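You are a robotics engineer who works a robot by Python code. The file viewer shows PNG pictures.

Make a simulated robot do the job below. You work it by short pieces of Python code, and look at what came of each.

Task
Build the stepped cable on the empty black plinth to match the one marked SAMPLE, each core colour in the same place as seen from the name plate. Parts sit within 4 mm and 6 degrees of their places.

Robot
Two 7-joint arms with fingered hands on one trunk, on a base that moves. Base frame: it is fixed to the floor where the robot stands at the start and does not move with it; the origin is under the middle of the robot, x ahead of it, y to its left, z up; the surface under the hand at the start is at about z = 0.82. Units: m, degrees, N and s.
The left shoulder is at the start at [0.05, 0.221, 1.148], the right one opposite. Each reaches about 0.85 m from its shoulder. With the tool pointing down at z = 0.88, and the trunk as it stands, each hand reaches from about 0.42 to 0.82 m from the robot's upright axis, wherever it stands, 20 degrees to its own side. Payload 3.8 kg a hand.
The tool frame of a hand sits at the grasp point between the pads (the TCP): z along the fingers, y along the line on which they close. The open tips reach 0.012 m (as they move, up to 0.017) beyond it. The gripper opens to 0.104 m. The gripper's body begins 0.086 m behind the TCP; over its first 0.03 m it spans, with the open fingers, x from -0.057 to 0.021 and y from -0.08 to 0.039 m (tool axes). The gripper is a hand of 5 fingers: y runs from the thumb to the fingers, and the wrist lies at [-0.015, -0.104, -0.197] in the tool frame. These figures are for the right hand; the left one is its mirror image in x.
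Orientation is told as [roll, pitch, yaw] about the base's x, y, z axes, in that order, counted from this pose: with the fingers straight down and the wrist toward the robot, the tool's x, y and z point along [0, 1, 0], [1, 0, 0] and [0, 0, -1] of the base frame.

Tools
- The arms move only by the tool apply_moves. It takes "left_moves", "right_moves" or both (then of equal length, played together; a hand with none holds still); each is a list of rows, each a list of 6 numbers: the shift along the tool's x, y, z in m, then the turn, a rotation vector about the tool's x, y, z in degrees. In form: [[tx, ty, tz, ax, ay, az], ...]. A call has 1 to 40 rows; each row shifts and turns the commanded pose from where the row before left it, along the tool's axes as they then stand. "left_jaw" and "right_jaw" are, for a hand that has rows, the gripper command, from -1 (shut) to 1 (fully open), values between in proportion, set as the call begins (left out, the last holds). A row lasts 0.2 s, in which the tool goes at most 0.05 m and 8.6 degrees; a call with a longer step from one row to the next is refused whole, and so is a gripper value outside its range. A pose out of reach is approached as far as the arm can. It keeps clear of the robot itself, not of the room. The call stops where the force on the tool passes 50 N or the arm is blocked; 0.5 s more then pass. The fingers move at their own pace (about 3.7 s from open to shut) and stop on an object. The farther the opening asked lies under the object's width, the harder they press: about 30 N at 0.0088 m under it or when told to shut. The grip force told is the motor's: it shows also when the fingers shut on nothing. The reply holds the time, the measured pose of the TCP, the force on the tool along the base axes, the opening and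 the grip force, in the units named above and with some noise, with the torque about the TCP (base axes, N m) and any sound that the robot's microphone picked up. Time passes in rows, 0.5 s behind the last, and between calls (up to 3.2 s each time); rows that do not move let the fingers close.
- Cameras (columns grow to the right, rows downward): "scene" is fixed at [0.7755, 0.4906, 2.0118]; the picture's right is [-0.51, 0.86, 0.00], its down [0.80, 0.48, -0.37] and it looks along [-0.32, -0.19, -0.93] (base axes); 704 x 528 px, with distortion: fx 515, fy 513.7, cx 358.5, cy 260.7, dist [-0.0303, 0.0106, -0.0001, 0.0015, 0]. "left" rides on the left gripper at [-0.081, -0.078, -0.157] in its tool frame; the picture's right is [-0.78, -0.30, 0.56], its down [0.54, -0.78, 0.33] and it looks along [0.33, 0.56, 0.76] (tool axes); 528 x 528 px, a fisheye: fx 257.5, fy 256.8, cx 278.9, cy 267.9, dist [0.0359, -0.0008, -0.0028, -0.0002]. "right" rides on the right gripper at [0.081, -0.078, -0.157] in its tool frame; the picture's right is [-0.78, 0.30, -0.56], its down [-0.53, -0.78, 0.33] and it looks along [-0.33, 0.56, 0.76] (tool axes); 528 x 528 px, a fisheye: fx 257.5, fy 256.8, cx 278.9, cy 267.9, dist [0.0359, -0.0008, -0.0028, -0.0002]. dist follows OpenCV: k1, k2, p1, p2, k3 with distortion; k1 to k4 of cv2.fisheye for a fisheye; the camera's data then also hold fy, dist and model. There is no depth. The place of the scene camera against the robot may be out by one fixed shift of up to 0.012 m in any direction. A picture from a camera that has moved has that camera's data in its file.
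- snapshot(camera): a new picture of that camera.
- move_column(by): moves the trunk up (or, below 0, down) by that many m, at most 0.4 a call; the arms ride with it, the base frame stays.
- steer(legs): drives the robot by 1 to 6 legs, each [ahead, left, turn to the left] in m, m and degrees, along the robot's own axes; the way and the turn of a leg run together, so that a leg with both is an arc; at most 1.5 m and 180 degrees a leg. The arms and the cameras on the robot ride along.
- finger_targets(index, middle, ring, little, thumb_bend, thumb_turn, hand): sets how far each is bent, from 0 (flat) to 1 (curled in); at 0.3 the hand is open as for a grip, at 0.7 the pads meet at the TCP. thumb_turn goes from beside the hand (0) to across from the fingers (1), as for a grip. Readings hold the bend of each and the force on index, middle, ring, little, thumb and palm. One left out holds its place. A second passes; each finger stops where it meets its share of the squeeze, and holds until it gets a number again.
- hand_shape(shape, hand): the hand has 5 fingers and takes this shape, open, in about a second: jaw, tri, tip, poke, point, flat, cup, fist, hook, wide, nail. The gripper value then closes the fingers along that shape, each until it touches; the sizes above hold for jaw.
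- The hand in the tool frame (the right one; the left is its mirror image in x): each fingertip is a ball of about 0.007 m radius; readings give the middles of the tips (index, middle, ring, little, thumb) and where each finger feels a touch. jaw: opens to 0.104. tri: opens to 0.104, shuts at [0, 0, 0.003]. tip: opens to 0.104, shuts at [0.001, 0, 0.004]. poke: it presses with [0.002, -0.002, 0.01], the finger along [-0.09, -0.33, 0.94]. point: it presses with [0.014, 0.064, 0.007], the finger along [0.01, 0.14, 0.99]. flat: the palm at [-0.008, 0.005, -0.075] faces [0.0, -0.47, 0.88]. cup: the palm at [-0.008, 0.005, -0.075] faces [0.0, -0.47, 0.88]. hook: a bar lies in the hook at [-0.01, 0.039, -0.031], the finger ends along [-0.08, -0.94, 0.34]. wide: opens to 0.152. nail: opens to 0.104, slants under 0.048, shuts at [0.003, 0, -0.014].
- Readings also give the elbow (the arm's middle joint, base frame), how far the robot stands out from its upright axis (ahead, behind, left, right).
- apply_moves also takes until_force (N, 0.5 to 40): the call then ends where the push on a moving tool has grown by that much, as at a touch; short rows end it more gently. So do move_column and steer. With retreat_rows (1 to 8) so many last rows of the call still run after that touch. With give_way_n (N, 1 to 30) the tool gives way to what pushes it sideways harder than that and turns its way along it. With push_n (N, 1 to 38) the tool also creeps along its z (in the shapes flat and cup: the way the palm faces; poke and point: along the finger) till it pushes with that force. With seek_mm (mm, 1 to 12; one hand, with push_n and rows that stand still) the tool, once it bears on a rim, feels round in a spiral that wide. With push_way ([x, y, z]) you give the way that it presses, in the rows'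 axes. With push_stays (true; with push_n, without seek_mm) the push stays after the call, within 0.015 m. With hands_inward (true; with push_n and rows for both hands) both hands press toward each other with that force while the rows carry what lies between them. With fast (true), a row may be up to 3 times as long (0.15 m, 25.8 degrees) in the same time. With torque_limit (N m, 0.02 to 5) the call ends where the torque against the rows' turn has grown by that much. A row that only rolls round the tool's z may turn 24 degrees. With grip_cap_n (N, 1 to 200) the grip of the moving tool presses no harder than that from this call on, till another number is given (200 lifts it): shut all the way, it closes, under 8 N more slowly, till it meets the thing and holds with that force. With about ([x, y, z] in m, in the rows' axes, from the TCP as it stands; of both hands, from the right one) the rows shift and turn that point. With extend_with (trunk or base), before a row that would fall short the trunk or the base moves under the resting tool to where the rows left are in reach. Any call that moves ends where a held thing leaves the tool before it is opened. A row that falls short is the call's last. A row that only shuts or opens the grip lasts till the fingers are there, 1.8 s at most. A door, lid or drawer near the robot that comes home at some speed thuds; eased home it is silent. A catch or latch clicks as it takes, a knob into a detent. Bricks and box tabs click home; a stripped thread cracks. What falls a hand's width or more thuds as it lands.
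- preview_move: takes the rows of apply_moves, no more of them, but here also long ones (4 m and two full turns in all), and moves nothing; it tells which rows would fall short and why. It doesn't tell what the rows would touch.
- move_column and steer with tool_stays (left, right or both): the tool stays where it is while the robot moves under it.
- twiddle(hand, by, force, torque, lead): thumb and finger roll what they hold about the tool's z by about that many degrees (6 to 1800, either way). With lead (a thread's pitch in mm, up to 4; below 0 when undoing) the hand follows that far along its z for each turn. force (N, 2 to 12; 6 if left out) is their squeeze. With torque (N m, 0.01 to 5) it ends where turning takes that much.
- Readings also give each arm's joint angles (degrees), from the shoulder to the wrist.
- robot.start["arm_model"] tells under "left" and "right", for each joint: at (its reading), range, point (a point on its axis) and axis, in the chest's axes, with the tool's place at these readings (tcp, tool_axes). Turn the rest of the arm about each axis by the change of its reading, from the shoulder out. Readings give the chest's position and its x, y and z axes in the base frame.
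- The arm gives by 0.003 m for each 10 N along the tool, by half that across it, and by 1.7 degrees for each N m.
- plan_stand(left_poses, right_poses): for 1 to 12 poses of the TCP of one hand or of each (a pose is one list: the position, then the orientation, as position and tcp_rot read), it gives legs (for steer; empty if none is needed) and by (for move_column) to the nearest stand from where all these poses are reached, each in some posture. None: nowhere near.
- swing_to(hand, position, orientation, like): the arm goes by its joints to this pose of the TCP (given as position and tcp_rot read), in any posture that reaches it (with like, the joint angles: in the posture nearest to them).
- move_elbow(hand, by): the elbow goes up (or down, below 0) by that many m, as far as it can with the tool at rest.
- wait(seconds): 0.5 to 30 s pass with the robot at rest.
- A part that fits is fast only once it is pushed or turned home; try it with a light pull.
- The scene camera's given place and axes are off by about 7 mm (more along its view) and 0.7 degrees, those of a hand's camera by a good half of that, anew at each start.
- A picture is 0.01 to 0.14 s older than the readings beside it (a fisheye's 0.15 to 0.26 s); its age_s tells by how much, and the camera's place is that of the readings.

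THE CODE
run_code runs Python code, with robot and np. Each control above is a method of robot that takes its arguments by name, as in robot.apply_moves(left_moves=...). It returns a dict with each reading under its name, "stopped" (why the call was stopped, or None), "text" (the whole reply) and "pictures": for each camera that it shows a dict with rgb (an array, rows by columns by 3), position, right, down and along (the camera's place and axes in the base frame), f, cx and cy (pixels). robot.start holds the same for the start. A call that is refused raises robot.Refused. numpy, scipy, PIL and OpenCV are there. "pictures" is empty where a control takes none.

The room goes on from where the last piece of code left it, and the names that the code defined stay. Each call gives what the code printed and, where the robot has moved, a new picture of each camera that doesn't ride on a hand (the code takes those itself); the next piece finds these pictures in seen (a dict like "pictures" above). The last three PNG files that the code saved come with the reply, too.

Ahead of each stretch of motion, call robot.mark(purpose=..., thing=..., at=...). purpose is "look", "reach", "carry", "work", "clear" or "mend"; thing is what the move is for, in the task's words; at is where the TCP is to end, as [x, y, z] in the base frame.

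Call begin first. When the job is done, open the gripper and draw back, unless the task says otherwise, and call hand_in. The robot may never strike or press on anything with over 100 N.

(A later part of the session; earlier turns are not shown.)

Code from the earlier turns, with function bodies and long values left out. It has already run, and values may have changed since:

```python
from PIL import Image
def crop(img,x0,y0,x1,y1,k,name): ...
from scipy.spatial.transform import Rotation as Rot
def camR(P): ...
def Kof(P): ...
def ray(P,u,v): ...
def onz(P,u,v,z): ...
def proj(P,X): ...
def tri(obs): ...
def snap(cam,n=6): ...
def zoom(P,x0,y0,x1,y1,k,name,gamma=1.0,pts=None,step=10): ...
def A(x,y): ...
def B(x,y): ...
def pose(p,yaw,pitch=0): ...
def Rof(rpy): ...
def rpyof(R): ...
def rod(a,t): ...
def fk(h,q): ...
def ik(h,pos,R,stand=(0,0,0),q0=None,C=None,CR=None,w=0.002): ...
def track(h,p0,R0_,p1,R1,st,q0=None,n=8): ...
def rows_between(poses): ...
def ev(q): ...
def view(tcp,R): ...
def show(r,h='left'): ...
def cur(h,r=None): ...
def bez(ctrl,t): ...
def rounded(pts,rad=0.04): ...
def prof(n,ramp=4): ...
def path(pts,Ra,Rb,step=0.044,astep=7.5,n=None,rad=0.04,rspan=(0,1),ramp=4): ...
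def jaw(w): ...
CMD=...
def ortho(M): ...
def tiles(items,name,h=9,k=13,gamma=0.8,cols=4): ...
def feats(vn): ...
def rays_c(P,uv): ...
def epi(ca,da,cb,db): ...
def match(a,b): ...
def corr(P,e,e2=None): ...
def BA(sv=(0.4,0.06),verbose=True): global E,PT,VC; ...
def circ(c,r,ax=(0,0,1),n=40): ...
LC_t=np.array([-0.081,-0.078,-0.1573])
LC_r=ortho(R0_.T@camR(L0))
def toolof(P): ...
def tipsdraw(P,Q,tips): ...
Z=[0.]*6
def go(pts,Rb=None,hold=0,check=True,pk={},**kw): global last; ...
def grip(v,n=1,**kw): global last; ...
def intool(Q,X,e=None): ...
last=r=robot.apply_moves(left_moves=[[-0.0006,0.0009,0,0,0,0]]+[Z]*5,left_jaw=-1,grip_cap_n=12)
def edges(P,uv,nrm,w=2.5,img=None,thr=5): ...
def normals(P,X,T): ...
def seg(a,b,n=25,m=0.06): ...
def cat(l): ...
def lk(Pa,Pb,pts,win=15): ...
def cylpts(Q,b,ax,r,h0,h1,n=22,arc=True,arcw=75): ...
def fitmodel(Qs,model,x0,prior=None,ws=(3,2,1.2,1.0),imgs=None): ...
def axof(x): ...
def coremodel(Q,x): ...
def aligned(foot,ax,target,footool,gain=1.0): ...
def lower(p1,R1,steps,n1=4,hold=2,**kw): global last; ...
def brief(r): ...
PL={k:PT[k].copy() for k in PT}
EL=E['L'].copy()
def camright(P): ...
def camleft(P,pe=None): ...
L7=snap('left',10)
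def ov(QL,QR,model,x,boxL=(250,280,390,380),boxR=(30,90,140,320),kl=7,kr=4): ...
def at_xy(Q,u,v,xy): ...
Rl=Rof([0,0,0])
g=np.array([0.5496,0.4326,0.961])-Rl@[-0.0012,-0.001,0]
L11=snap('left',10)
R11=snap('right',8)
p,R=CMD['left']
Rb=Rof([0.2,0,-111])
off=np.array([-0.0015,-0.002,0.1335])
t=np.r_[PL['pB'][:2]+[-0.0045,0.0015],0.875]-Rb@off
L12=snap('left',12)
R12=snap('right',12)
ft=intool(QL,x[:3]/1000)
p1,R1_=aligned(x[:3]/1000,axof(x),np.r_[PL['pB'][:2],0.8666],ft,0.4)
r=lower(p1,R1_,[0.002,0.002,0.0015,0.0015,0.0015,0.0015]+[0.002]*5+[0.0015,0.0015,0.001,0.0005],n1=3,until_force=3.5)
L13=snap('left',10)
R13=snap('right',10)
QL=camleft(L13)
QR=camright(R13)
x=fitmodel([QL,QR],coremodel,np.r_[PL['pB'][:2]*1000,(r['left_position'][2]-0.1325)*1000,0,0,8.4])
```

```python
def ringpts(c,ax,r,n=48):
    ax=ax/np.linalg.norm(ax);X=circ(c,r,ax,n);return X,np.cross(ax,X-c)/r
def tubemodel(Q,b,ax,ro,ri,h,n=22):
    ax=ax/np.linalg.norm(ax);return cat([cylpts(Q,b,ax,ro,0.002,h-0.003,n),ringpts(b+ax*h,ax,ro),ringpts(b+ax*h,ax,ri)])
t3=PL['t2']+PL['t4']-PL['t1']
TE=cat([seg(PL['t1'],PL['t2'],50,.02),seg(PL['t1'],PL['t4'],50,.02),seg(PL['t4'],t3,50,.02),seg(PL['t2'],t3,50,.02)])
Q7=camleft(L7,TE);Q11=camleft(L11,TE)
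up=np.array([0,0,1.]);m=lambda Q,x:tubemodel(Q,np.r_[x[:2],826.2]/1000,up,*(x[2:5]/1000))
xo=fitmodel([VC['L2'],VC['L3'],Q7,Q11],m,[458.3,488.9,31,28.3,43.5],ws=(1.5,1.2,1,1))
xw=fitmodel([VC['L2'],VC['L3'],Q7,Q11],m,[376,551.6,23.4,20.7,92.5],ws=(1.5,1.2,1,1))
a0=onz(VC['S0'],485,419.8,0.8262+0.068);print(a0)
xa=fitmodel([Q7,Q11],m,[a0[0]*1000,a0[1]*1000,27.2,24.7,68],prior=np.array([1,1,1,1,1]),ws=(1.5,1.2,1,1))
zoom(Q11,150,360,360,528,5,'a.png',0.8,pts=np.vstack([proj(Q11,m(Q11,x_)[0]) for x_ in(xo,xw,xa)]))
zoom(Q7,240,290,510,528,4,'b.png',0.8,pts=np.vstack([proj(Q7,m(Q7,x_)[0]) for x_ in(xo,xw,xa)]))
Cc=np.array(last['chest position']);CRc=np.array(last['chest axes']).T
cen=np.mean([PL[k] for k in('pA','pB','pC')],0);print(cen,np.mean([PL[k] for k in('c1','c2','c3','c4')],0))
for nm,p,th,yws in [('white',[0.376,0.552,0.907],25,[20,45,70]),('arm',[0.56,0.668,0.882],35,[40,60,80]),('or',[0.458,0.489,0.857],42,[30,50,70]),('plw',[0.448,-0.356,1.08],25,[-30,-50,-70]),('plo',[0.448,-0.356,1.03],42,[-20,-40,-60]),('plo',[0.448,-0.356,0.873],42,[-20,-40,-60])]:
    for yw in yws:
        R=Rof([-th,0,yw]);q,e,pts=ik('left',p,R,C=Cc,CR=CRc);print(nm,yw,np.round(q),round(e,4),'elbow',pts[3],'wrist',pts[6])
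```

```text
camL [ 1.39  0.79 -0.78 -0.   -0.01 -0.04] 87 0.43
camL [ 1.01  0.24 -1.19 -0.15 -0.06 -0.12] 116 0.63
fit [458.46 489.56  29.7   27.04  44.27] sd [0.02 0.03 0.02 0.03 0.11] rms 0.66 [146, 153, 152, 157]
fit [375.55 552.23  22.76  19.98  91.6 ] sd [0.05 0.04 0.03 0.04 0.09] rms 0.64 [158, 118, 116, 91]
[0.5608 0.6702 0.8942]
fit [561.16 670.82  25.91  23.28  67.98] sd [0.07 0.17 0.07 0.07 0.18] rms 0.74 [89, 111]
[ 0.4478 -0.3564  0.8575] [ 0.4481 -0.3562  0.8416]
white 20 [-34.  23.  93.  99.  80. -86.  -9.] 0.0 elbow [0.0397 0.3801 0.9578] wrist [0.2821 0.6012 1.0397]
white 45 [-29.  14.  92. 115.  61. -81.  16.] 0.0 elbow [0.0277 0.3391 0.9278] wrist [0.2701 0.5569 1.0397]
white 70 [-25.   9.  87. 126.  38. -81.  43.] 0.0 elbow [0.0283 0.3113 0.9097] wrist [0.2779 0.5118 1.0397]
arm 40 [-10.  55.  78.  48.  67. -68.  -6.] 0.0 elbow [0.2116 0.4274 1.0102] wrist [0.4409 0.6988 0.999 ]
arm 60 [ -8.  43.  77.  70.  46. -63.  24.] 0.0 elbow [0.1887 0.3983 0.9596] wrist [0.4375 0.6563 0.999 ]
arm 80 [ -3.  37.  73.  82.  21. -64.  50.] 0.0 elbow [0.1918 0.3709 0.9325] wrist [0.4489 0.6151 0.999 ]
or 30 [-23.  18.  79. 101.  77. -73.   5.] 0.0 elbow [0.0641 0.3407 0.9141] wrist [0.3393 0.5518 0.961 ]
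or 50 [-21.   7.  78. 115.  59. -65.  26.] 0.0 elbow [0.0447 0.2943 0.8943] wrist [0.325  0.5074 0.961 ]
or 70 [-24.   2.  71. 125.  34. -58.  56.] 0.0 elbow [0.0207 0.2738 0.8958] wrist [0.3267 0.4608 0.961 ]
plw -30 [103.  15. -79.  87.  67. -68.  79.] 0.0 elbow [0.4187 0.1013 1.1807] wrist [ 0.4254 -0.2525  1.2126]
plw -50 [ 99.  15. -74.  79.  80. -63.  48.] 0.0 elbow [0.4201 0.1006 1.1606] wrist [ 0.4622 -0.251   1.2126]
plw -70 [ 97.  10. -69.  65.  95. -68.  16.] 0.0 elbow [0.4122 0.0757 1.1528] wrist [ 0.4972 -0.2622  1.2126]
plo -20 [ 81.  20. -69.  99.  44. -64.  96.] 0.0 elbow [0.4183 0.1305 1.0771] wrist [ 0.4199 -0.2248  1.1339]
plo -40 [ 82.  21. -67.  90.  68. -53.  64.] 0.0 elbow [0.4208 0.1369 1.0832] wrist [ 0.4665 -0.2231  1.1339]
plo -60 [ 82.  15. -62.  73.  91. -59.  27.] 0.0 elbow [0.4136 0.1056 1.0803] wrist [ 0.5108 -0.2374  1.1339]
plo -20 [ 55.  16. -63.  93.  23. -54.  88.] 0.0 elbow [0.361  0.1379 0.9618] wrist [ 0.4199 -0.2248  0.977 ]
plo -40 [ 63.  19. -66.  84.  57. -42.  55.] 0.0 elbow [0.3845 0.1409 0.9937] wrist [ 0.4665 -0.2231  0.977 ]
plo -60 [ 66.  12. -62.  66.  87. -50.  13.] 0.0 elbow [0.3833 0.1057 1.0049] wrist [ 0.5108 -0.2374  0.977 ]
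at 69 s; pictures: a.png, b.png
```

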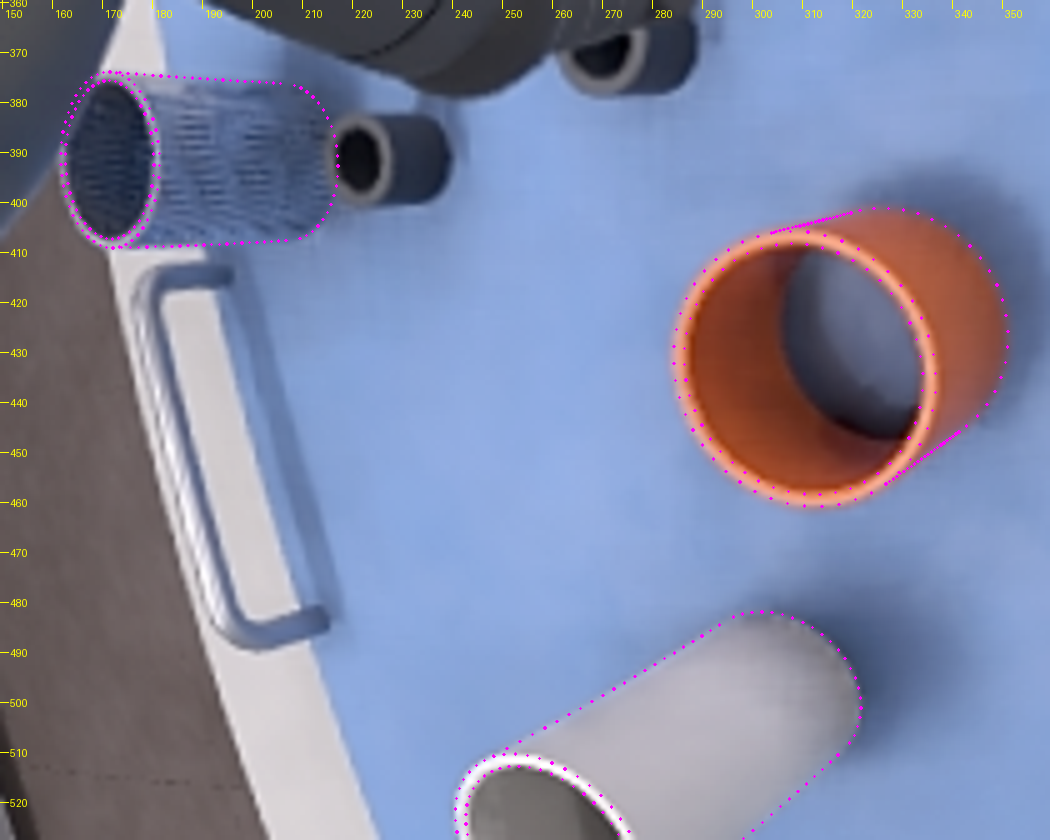

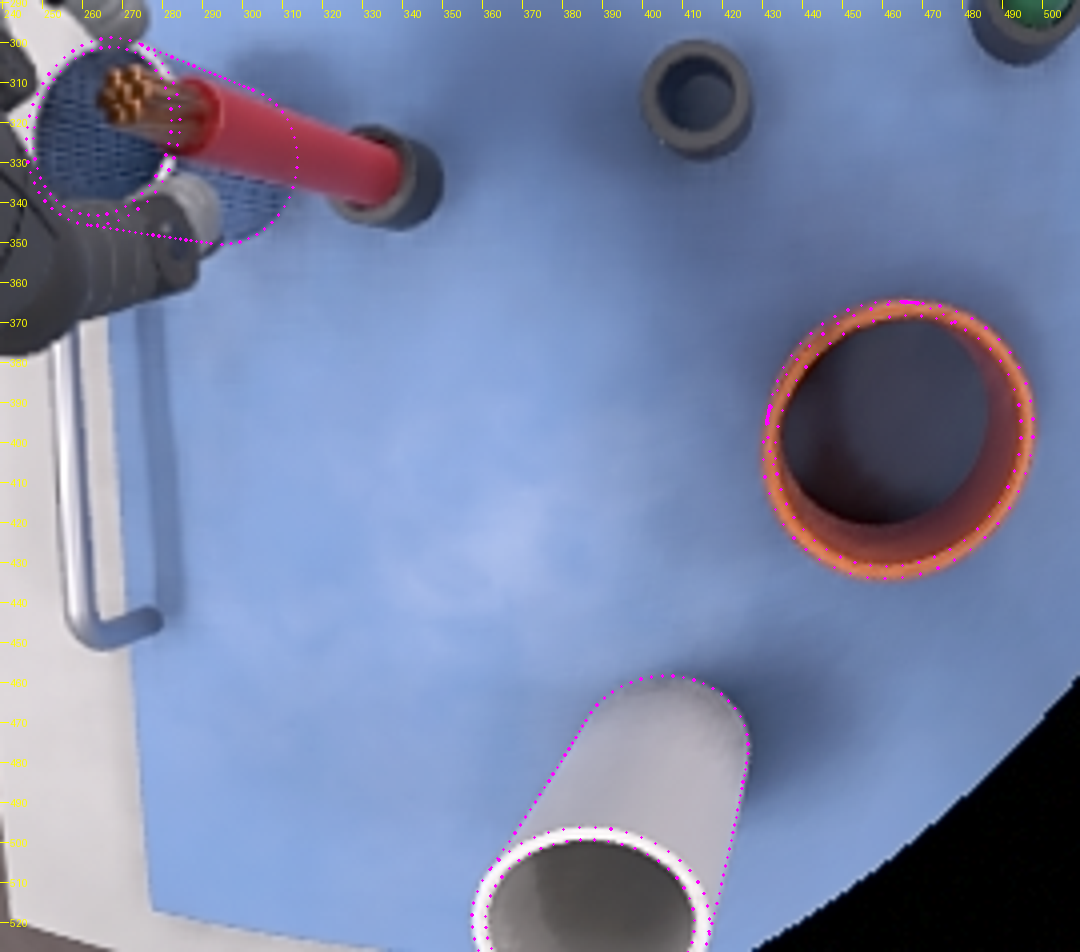

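```python
p,R=CMD['left']
robot.mark(purpose='clear',thing='green core',at=(p+[0,0,0.05]).tolist())
r=grip(jaw(0.026),1);brief(r)
Rl=Rof([-25,0,38]);g=np.array([0.3756,0.5522,0.9035])-Rl@[0.002,0,0.003]
robot.mark(purpose='reach',thing='white inner sleeve',at=g.tolist())
r=go([p+[0,0,0.065],[0.53,-0.18,1.045],[0.61,0.14,1.04],[0.52,0.42,1.02],g+[0.01,-0.01,0.09],g+[0,0,0.05]],Rl,pk=dict(step=0.045,ramp=5,rad=0.035,rspan=(0.05,0.97)));brief(r)
last=r=robot.hand_shape(shape='tri',hand='left');show(r);print(r['left_elbow'])
L14=snap('left',10);R14=snap('right',12)
zoom(R14,30,110,150,320,4,'b.png',0.8);Image.fromarray(L14['rgb']).resize((1056,1056),Image.BICUBIC).save('c.png')
```

```text
None | pos [0.4389, -0.3539, 0.9758] cmd [ 0.4388 -0.3538  0.9763] [-0.1, -0.2, -111.0] F [0.4, -0.6, 0.1] mean [0.02, 0.03, 0.41] w 0.0293 ff [0.1, 0.0, 0.1, 0.1, 0.0, 0.1] touch None []
None | pos [0.3745, 0.5527, 0.9525] cmd [0.3759 0.5518 0.9571] [-25.3, -0.1, 38.0] F [-0.8, -0.1, -0.2] mean None w 0.0293 ff [0.0, 0.0, 0.0, 0.1, 0.0, 0.0] touch None []
stopped None | t 78.0
  position [0.3744, 0.5526, 0.9525]
  tcp_rot [-25.1, 0.0, 38.0]
  contact_force [0.2, 0.4, 0.2]
  ft_torque [-0.04, 0.0, 0.0]
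  gripper_width 0.1004
  grip_force 0.1
  finger forces [0.0, 0.1, 0.0, 0.1, 0.0, 0.0]
  fingertips [[-0.0084, 0.0578, 0.0023], [0.0089, 0.0527, 0.0039], [0.0253, -0.0077, -0.0558], [0.0369, -0.0079, -0.0624], [-0.0002, -0.0589, 0.0022]]
  joint angles [-19.5, 21.9, 99.6, 111.8, 61.0, -96.8, 8.2]
  base [0.0042, 0.0017, -25.1] chest [0.0084, -0.0046, 1.1539]
[0.0796, 0.3557, 0.9196]
at 78 s; pictures: scene, b.png, c.png
```

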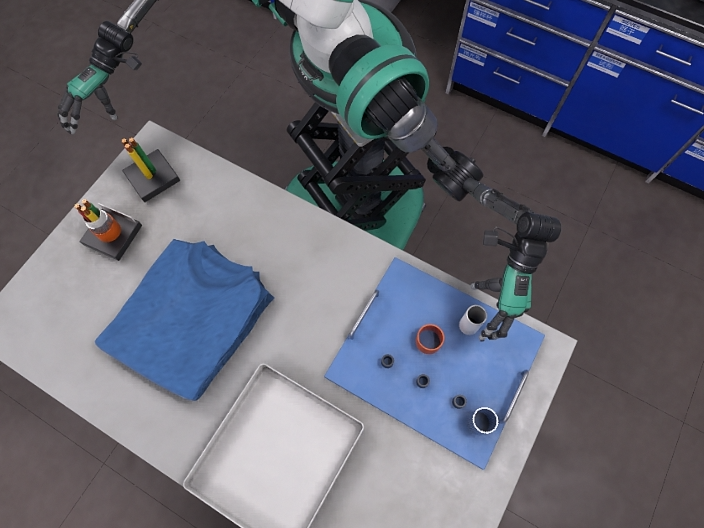

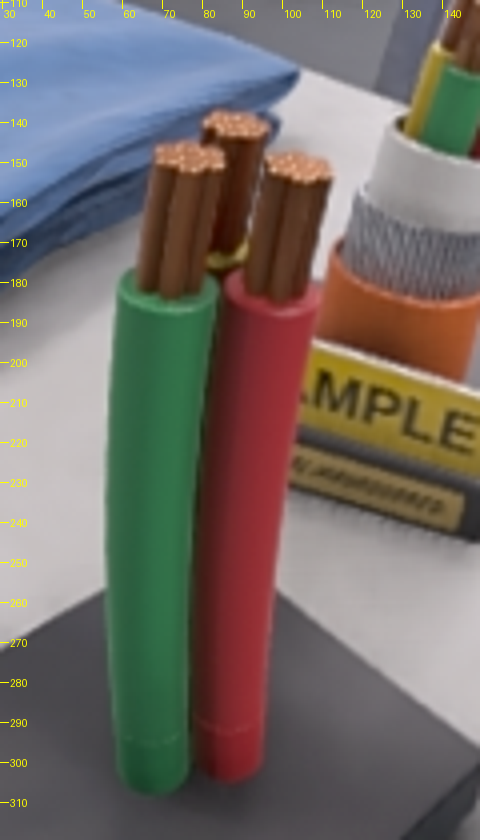

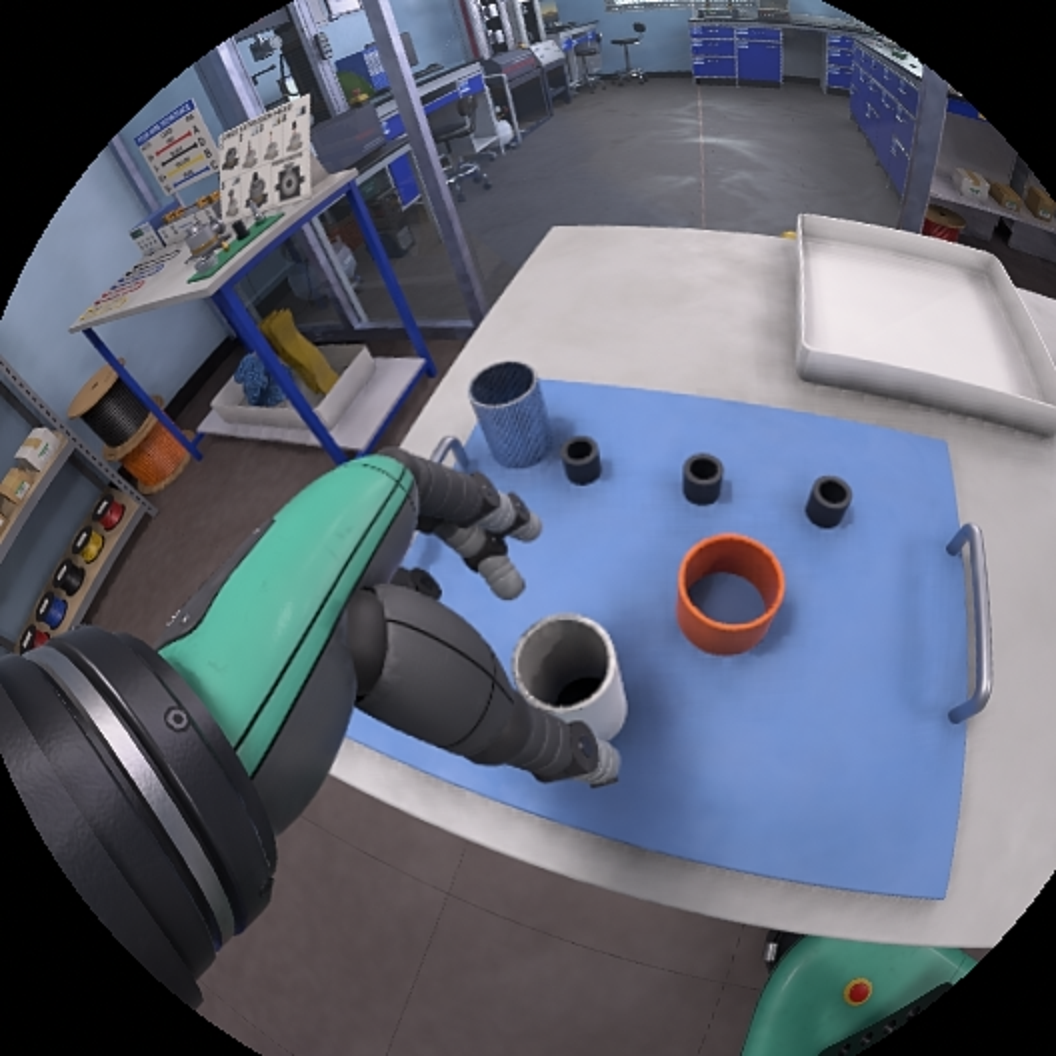

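```python
def toolQ(Q):
    M=camR(Q)@Rot.from_rotvec(EL[3:],degrees=True).as_matrix().T;R=M@LC_r.T;return Q['position']-M@EL[:3]/1000-R@LC_t,R
Q14=camleft(L14,TE);pq,Rq=toolQ(Q14);print(pq,rpyof(Rq))
xw2=fitmodel([Q14],m,xw,prior=np.array([5,5,.3,.3,.5]));xo2=fitmodel([Q14],m,xo,prior=np.array([5,5,.3,.3,.5]),ws=(1.5,1.2,1));xa2=fitmodel([Q14,Q11,Q7],m,xa,prior=np.array([5,5,.3,.3,.5]),ws=(1.5,1.2,1))
assert np.linalg.norm(xw2[:2]-xw[:2])<2 and np.linalg.norm(pq-cur('left')[0])<0.004
CMD['left']=(pq,cur('left')[1])
Rl=Rof([-25,0,38]);g=np.r_[xw2[:2]/1000,0.9035]-Rl@[0.0012,0,0.0035]
r=go([g],Rl,hold=1,pk=dict(step=0.018,ramp=2),left_jaw=jaw(0.06));show(r)
L15=snap('left',10);Q15=camleft(L15,TE);x=fitmodel([Q15],m,xw2,prior=np.array([5,5,.3,.3,.5]));print(intool(Q15,np.r_[x[:2]/1000,0.9035]))
zoom(Q15,190,230,380,420,5,'a.png',0.8,pts=proj(Q15,m(Q15,x)[0]))
```

```text
camL [ 0.73  1.28 -0.02 -0.2   0.02  0.09] 159 0.66
[0.3751 0.5527 0.9525] [-25.103    0.0925  37.9048]
fit [375.98 552.49  22.71  19.87  91.77] sd [0.11 0.11 0.07 0.06 0.4 ] rms 0.76 [139]
fit [458.75 489.66  29.89  27.01  43.64] sd [0.15 0.04 0.06 0.07 0.3 ] rms 0.55 [156]
fit [561.21 670.56  25.7   23.26  68.4 ] sd [0.06 0.09 0.05 0.05 0.11] rms 0.79 [124, 108, 99]
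stopped None | t 79.4
  position [0.3751, 0.5519, 0.9073]
  tcp_rot [-25.1, 0.0, 38.0]
  contact_force [-0.4, -0.1, 0.0]
  ft_torque [0.01, 0.03, 0.0]
  gripper_width 0.0598
  grip_force 0.0
  finger forces [0.0, 0.1, 0.0, 0.0, 0.1, 0.1]
  fingertips [[-0.0088, 0.0373, 0.0038], [0.0093, 0.037, 0.0037], [0.0248, -0.0074, -0.0556], [0.0357, -0.0082, -0.0626], [0.0001, -0.0372, 0.0024]]
  joint angles [-17.8, 16.9, 96.3, 110.6, 59.0, -91.6, 3.7]
  base [0.0042, 0.0017, -25.1] chest [0.0085, -0.0047, 1.1539]
  * left joints allow a turn about the tool's z of [130.0, -120.0]
camL [ 0.59 -0.2   0.52 -0.1   0.01  0.13] 158 0.61
fit [375.96 552.44  22.92  19.89  91.46] sd [0.12 0.12 0.06 0.06 0.35] rms 0.69 [131]
[0.0019 0.0007 0.0023]
at 79 s; pictures: scene, a.png
```

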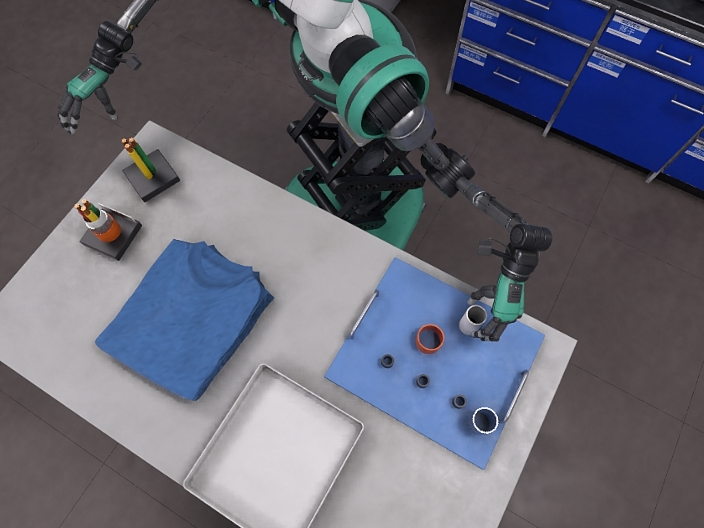

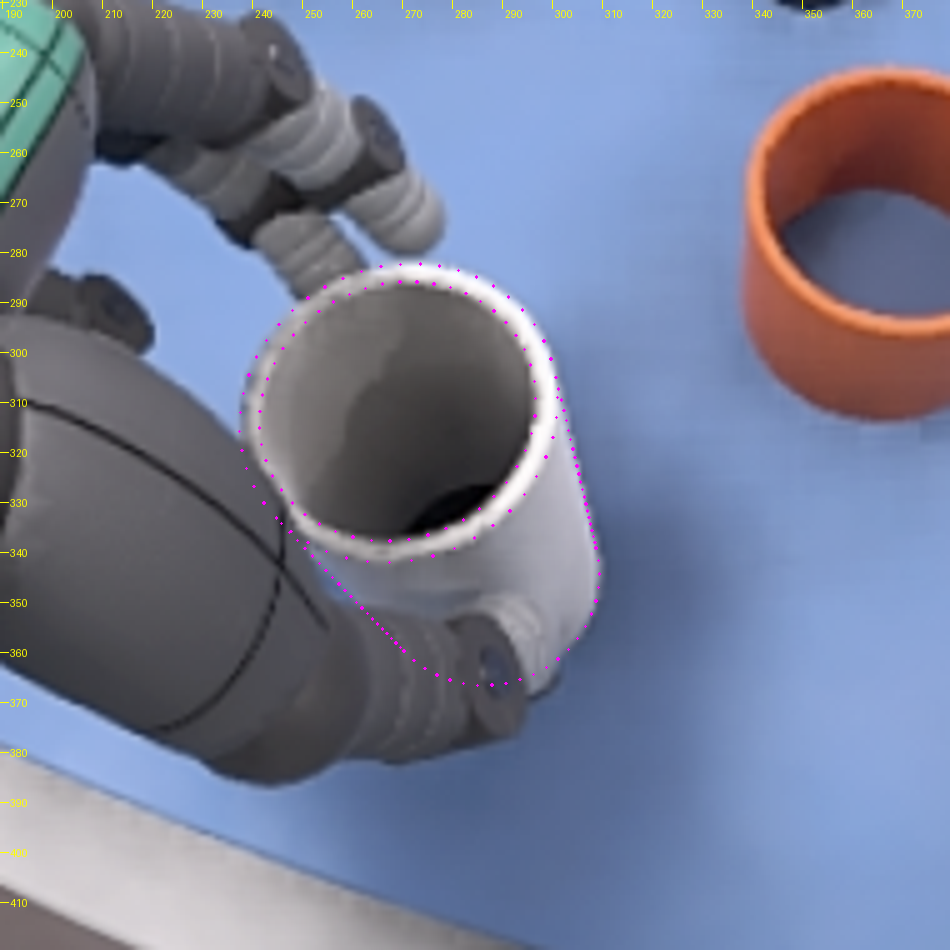

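```python
def closeon(d,n=5,cap=12):
    global last
    p,R=CMD['left'];last=robot.apply_moves(left_moves=[list(map(float,d))+[0,0,0]]+[Z]*n,left_jaw=-1,grip_cap_n=cap);CMD['left']=(p+R@np.array(d),R);return last
r=closeon([0.0017,0.0008,-0.0008]);brief(r);print(r['left_fingertips'])
DW=(22.8,19.9,91.7)
def tm(D): return lambda Q,x:tubemodel(Q,x[:3]/1000,axof(x),*(np.array(D)/1000))
L16=snap('left',10);Q16=camleft(L16,TE);x=fitmodel([Q16],tm(DW),np.r_[xw2[:2],826.2,0,0],prior=np.array([5,5,1,3,3]))
ft=intool(Q16,x[:3]/1000);print(ft)
zoom(Q16,190,230,380,420,5,'a.png',0.8,pts=proj(Q16,tm(DW)(Q16,x)[0]))
QR=camright(R14)
for k,uv in dict(pB=(76.7,148.6),pA=(104.2,150.7),pC=(88.1,140.5)).items(): print(k,(at_xy(QR,*uv,PL[k][:2])-PL[k])*1000)
for k in ['pB','pA']:
    y=fitmodel([QR],lambda Q,y:coremodel(Q,np.r_[y[:2],843.4,0,0,y[2]]),np.r_[PL[k][:2]*1000,8.5],ws=(1.5,1));print(k,y[:2]-PL[k][:2]*1000)
zoom(QR,45,125,125,205,12,'b.png',0.8,pts=proj(QR,np.vstack([circ(np.r_[PL[k][:2],0.9578],0.0085,n=24) for k in('pA','pB','pC')])))
```

```text
None | pos [0.3745, 0.554, 0.9076] cmd [0.3752 0.5548 0.9072] [-25.1, 0.0, 38.0] F [0.3, -0.5, 0.6] mean [0.21, -0.15, 0.01] w 0.0387 ff [5.1, 4.9, 0.0, 0.0, 9.8, 0.1] touch [[-0.0066, 0.0208, 0.003], [0.0083, 0.021, 0.0037], None, None, [-0.0001, -0.0231, 0.0012]] []
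[[-0.0088, 0.0251, 0.0033], [0.0089, 0.0266, 0.0039], [0.0251, -0.0076, -0.0613], [0.0345, -0.0078, -0.0675], [-0.0011, -0.0293, 0.003]]
camL [ 0.18 -0.43 -0.53 -0.14  0.01  0.19] 164 0.63
fit [376.31 552.98 827.47   0.01   1.45] sd [0.12 0.1  0.27 0.1  0.09] rms 0.69 [93]
[0.0317 0.0004 0.0737]
camR [-0.28  0.07 -0.43  0.05  0.03 -0.  ] 10
pB [ -0.1462   0.2438 124.7221]
pA [ -0.3531   0.7606 124.7979]
pC [ -0.3009   0.5457 124.8717]
fit [ 437.77 -352.6     8.5 ] sd [0.1  0.07 0.05] rms 0.51 [62]
pB [-0.0982 -0.0728]
fit [ 449.24 -366.26    8.96] sd [0.14 0.07 0.05] rms 0.65 [59]
pA [-0.1406  0.6202]
at 81 s; pictures: scene, a.png, b.png
```

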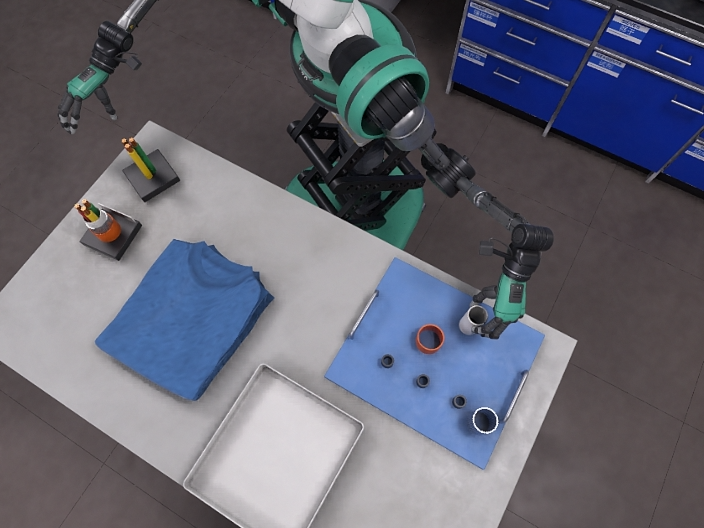

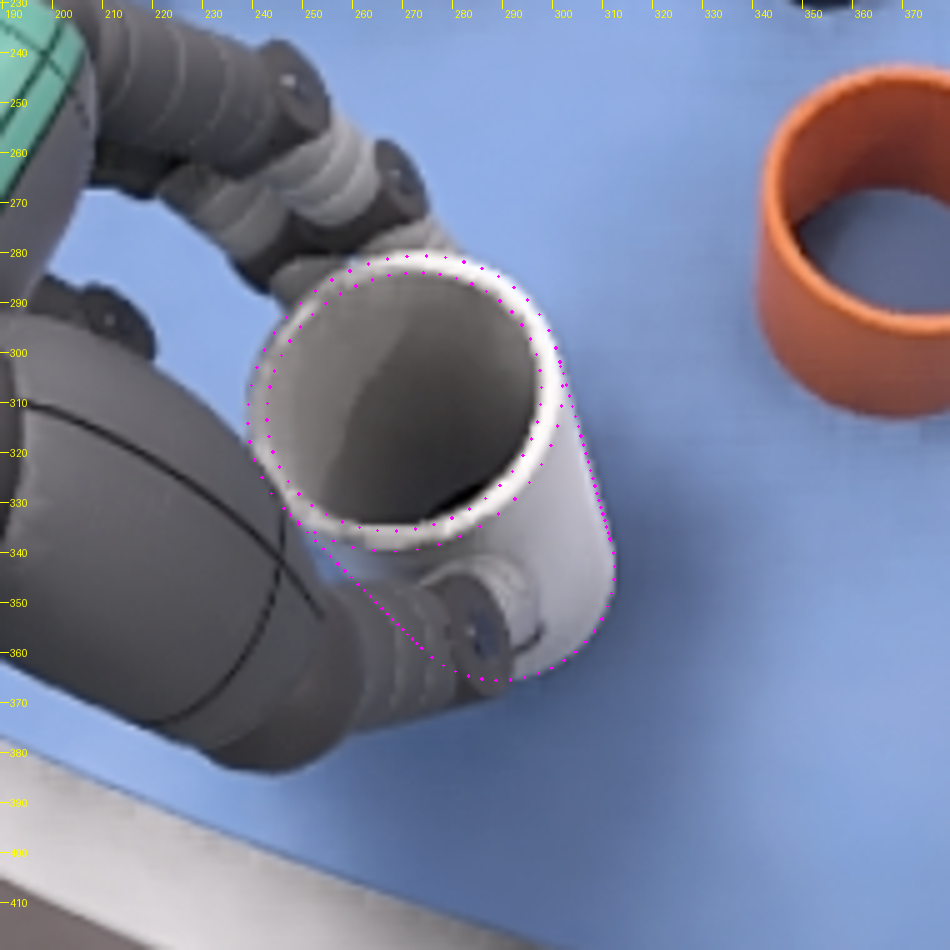

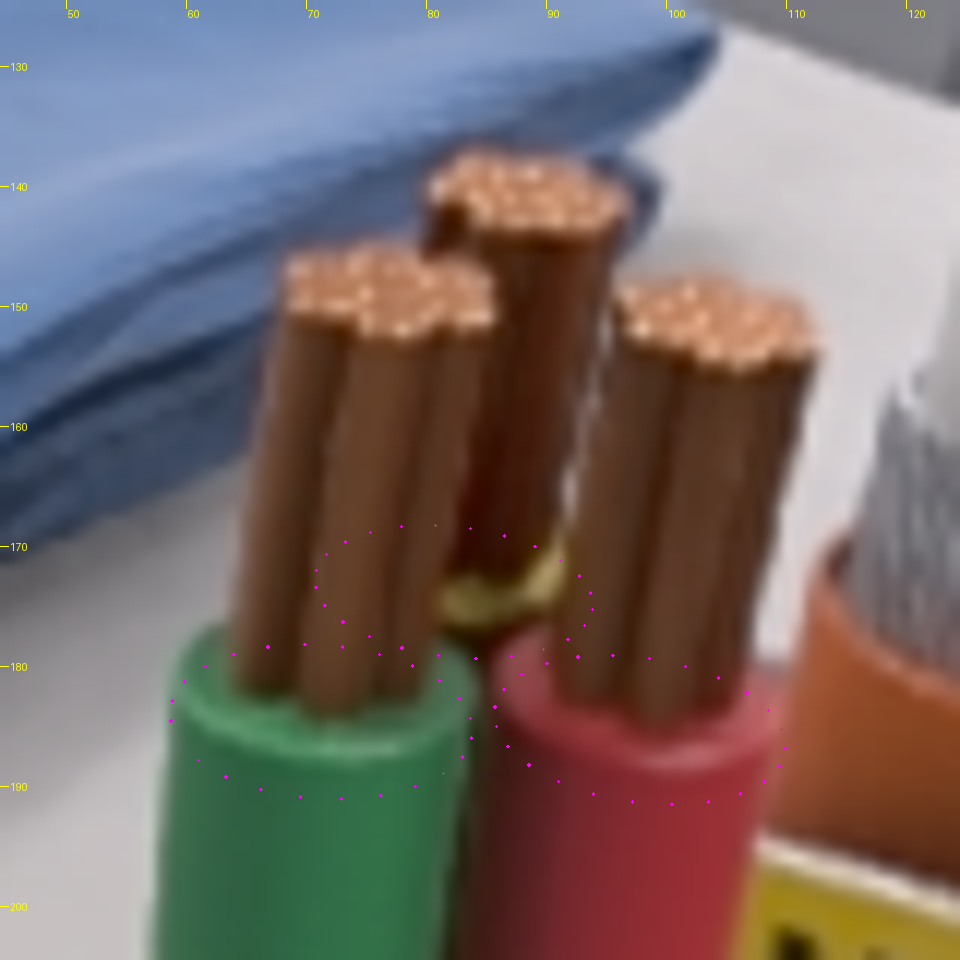

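```python
axt=intool(Q16,x[:3]/1000+axof(x)*0.1)-ft;axt/=np.linalg.norm(axt)
def upright(R,axt):
    a=R@axt;return Rot.from_rotvec(np.cross(a,[0,0,1])).as_matrix()@R
p,R=CMD['left'];Rb=upright(Rof([-25,0,-50]),axt);cc=cen[:2]+[-0.0002,0.0004]
t=np.r_[cc,0.992]-Rb@ft
robot.mark(purpose='carry',thing='white inner sleeve',at=(np.r_[cc,0.842]-Rb@ft).tolist())
r=go([p+[0,0,0.075],[0.53,0.44,1.02],[0.62,0.14,1.06],[0.52,-0.22,1.10],t+[0.005,0.01,0.025],t],Rb,hold=2,pk=dict(step=0.042,ramp=6,rad=0.05,rspan=(0.05,0.95)));brief(r)
L17=snap('left',12);R17=snap('right',12)
QL=camleft(L17);QR=camright(R17);pq,Rq=toolQ(QL)
x=fitmodel([QL,QR],tm(DW),np.r_[(pq+Rq@ft)*1000,0,0]);print(x[:2]-cc*1000,intool(QL,x[:3]/1000))
ov(QL,QR,tm(DW),x,boxL=(220,260,370,410),boxR=(40,0,210,210),kl=6,kr=5)
```

```text
None | pos [0.4469, -0.3537, 1.0762] cmd [ 0.4473 -0.3544  1.0722] [-23.9, -1.0, -50.0] F [-0.1, 0.0, -0.2] mean [0.39, 0.1, -0.48] w 0.038 ff [4.7, 4.1, 0.0, 0.0, 8.3, 0.0] touch [[-0.0061, 0.0212, 0.003], [0.0081, 0.0202, 0.0036], None, None, [0.0006, -0.0225, 0.0033]] []
camL [ 0.87  0.78  1.18 -0.05  0.05 -0.01] 90 0.57
camR [ 0.01  0.14 -0.11  0.02 -0.    0.03] 10
fit [ 444.82 -357.43  996.07    1.3     1.47] sd [0.08 0.06 0.06 0.06 0.06] rms 0.8 [119, 51]
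[-2.7515 -1.4713] [ 0.0286 -0.0005  0.0731]
at 89 s; pictures: scene, a.png, b.png, c.png
```

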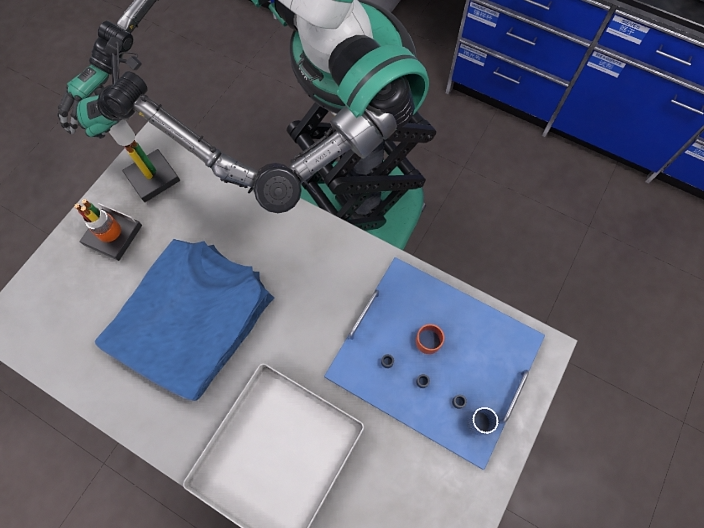

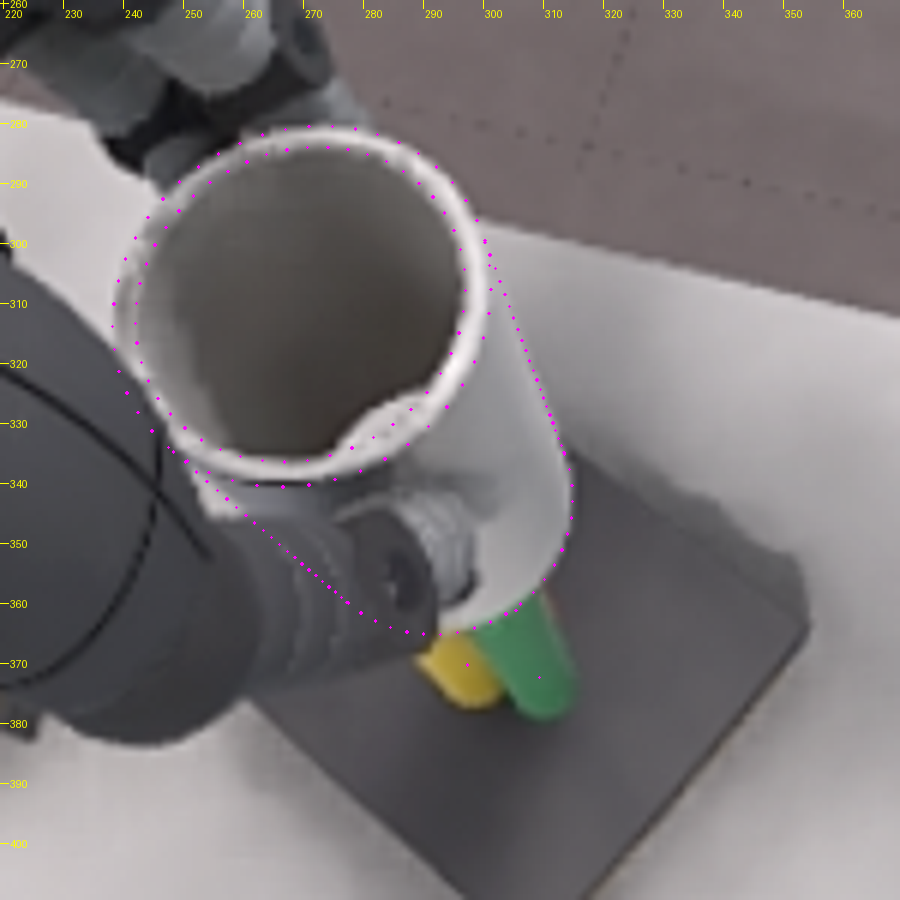

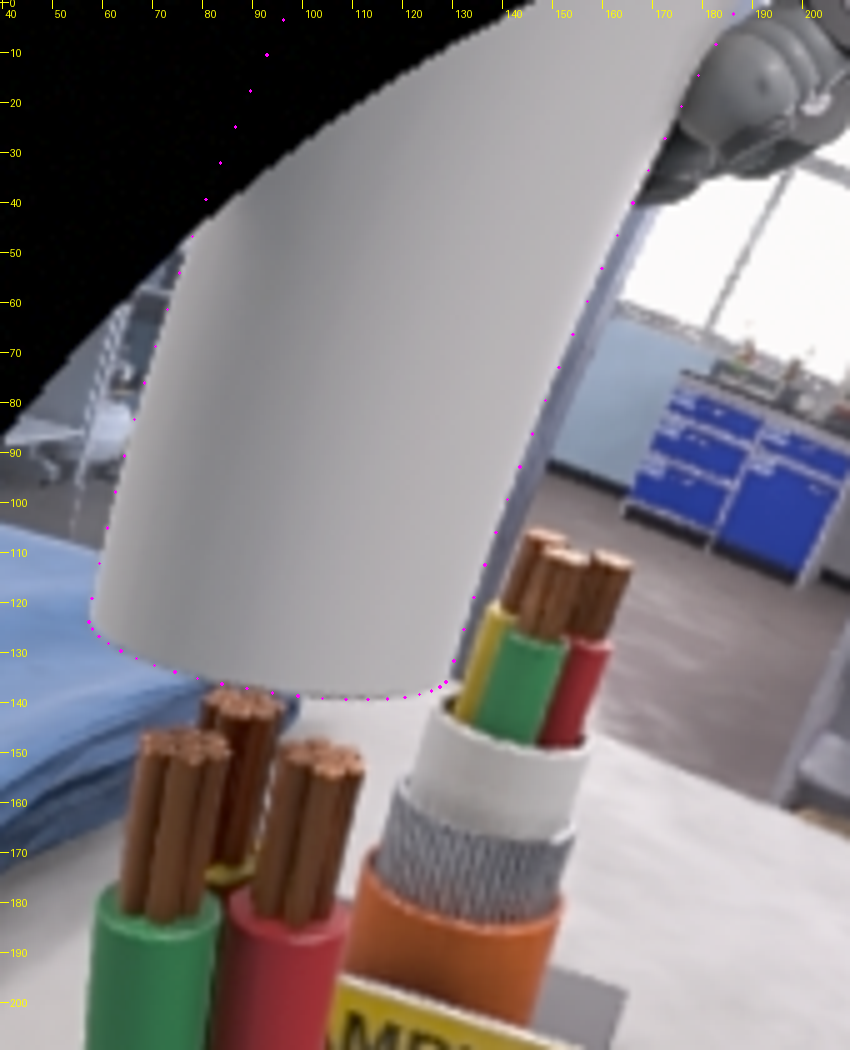

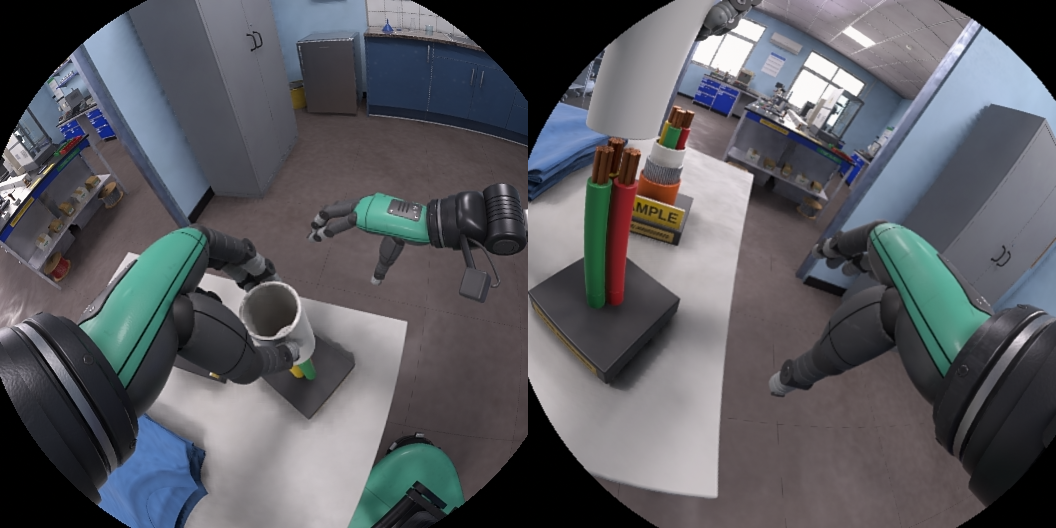

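```python
ft=intool(QL,x[:3]/1000)
p1,R1_=aligned(x[:3]/1000,axof(x),np.r_[cc,0.988],ft,1.0)
r=lower(p1,R1_,[0.005]*4+[0.002],n1=3,until_force=3);brief(r)
L18=snap('left',12);R18=snap('right',12)
QL=camleft(L18);QR=camright(R18);pq,Rq=toolQ(QL)
x=fitmodel([QL,QR],tm(DW),np.r_[(pq+Rq@ft)*1000,0,0]);print(x[:2]-cc*1000,intool(QL,x[:3]/1000))
tmf=lambda Q,x:tubemodel(Q,x[:3]/1000,axof(x),*(x[5:8]/1000))
x2=fitmodel([QL,QR],tmf,np.r_[x,DW],ws=(1.2,1));print(x2[:2]-cc*1000)
ov(QL,QR,tm(DW),x,boxL=(220,260,370,410),boxR=(30,30,190,230),kl=6,kr=5)
```

```text
None | pos [0.4476, -0.3551, 1.0459] cmd [ 0.4482 -0.3549  1.0422] [-22.0, -0.5, -50.1] F [-0.7, -0.8, -0.6] mean [-0.15, -0.16, -0.19] w 0.0382 ff [4.4, 4.2, 0.1, 0.0, 8.2, 0.0] touch [[-0.0074, 0.0217, 0.003], [0.0083, 0.0209, 0.0044], None, None, [0.0001, -0.0231, 0.0032]] []
camL [ 0.44  1.48  1.32 -0.02  0.02 -0.02] 103 0.6
camR [-0.07  0.1  -0.1   0.02  0.    0.01] 10
fit [ 448.15 -355.79  965.91   -0.26   -0.02] sd [0.07 0.06 0.04 0.06 0.06] rms 0.84 [121, 93]
[0.5783 0.1768] [0.0284 0.0002 0.0726]
fit [ 447.86 -355.88  966.06   -0.02    0.03   22.7    20.08   91.35] sd [0.08 0.06 0.06 0.07 0.05 0.03 0.06 0.08] rms 0.78 [120, 89]
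[0.2892 0.0854]
at 91 s; pictures: scene, a.png, b.png, c.png
```

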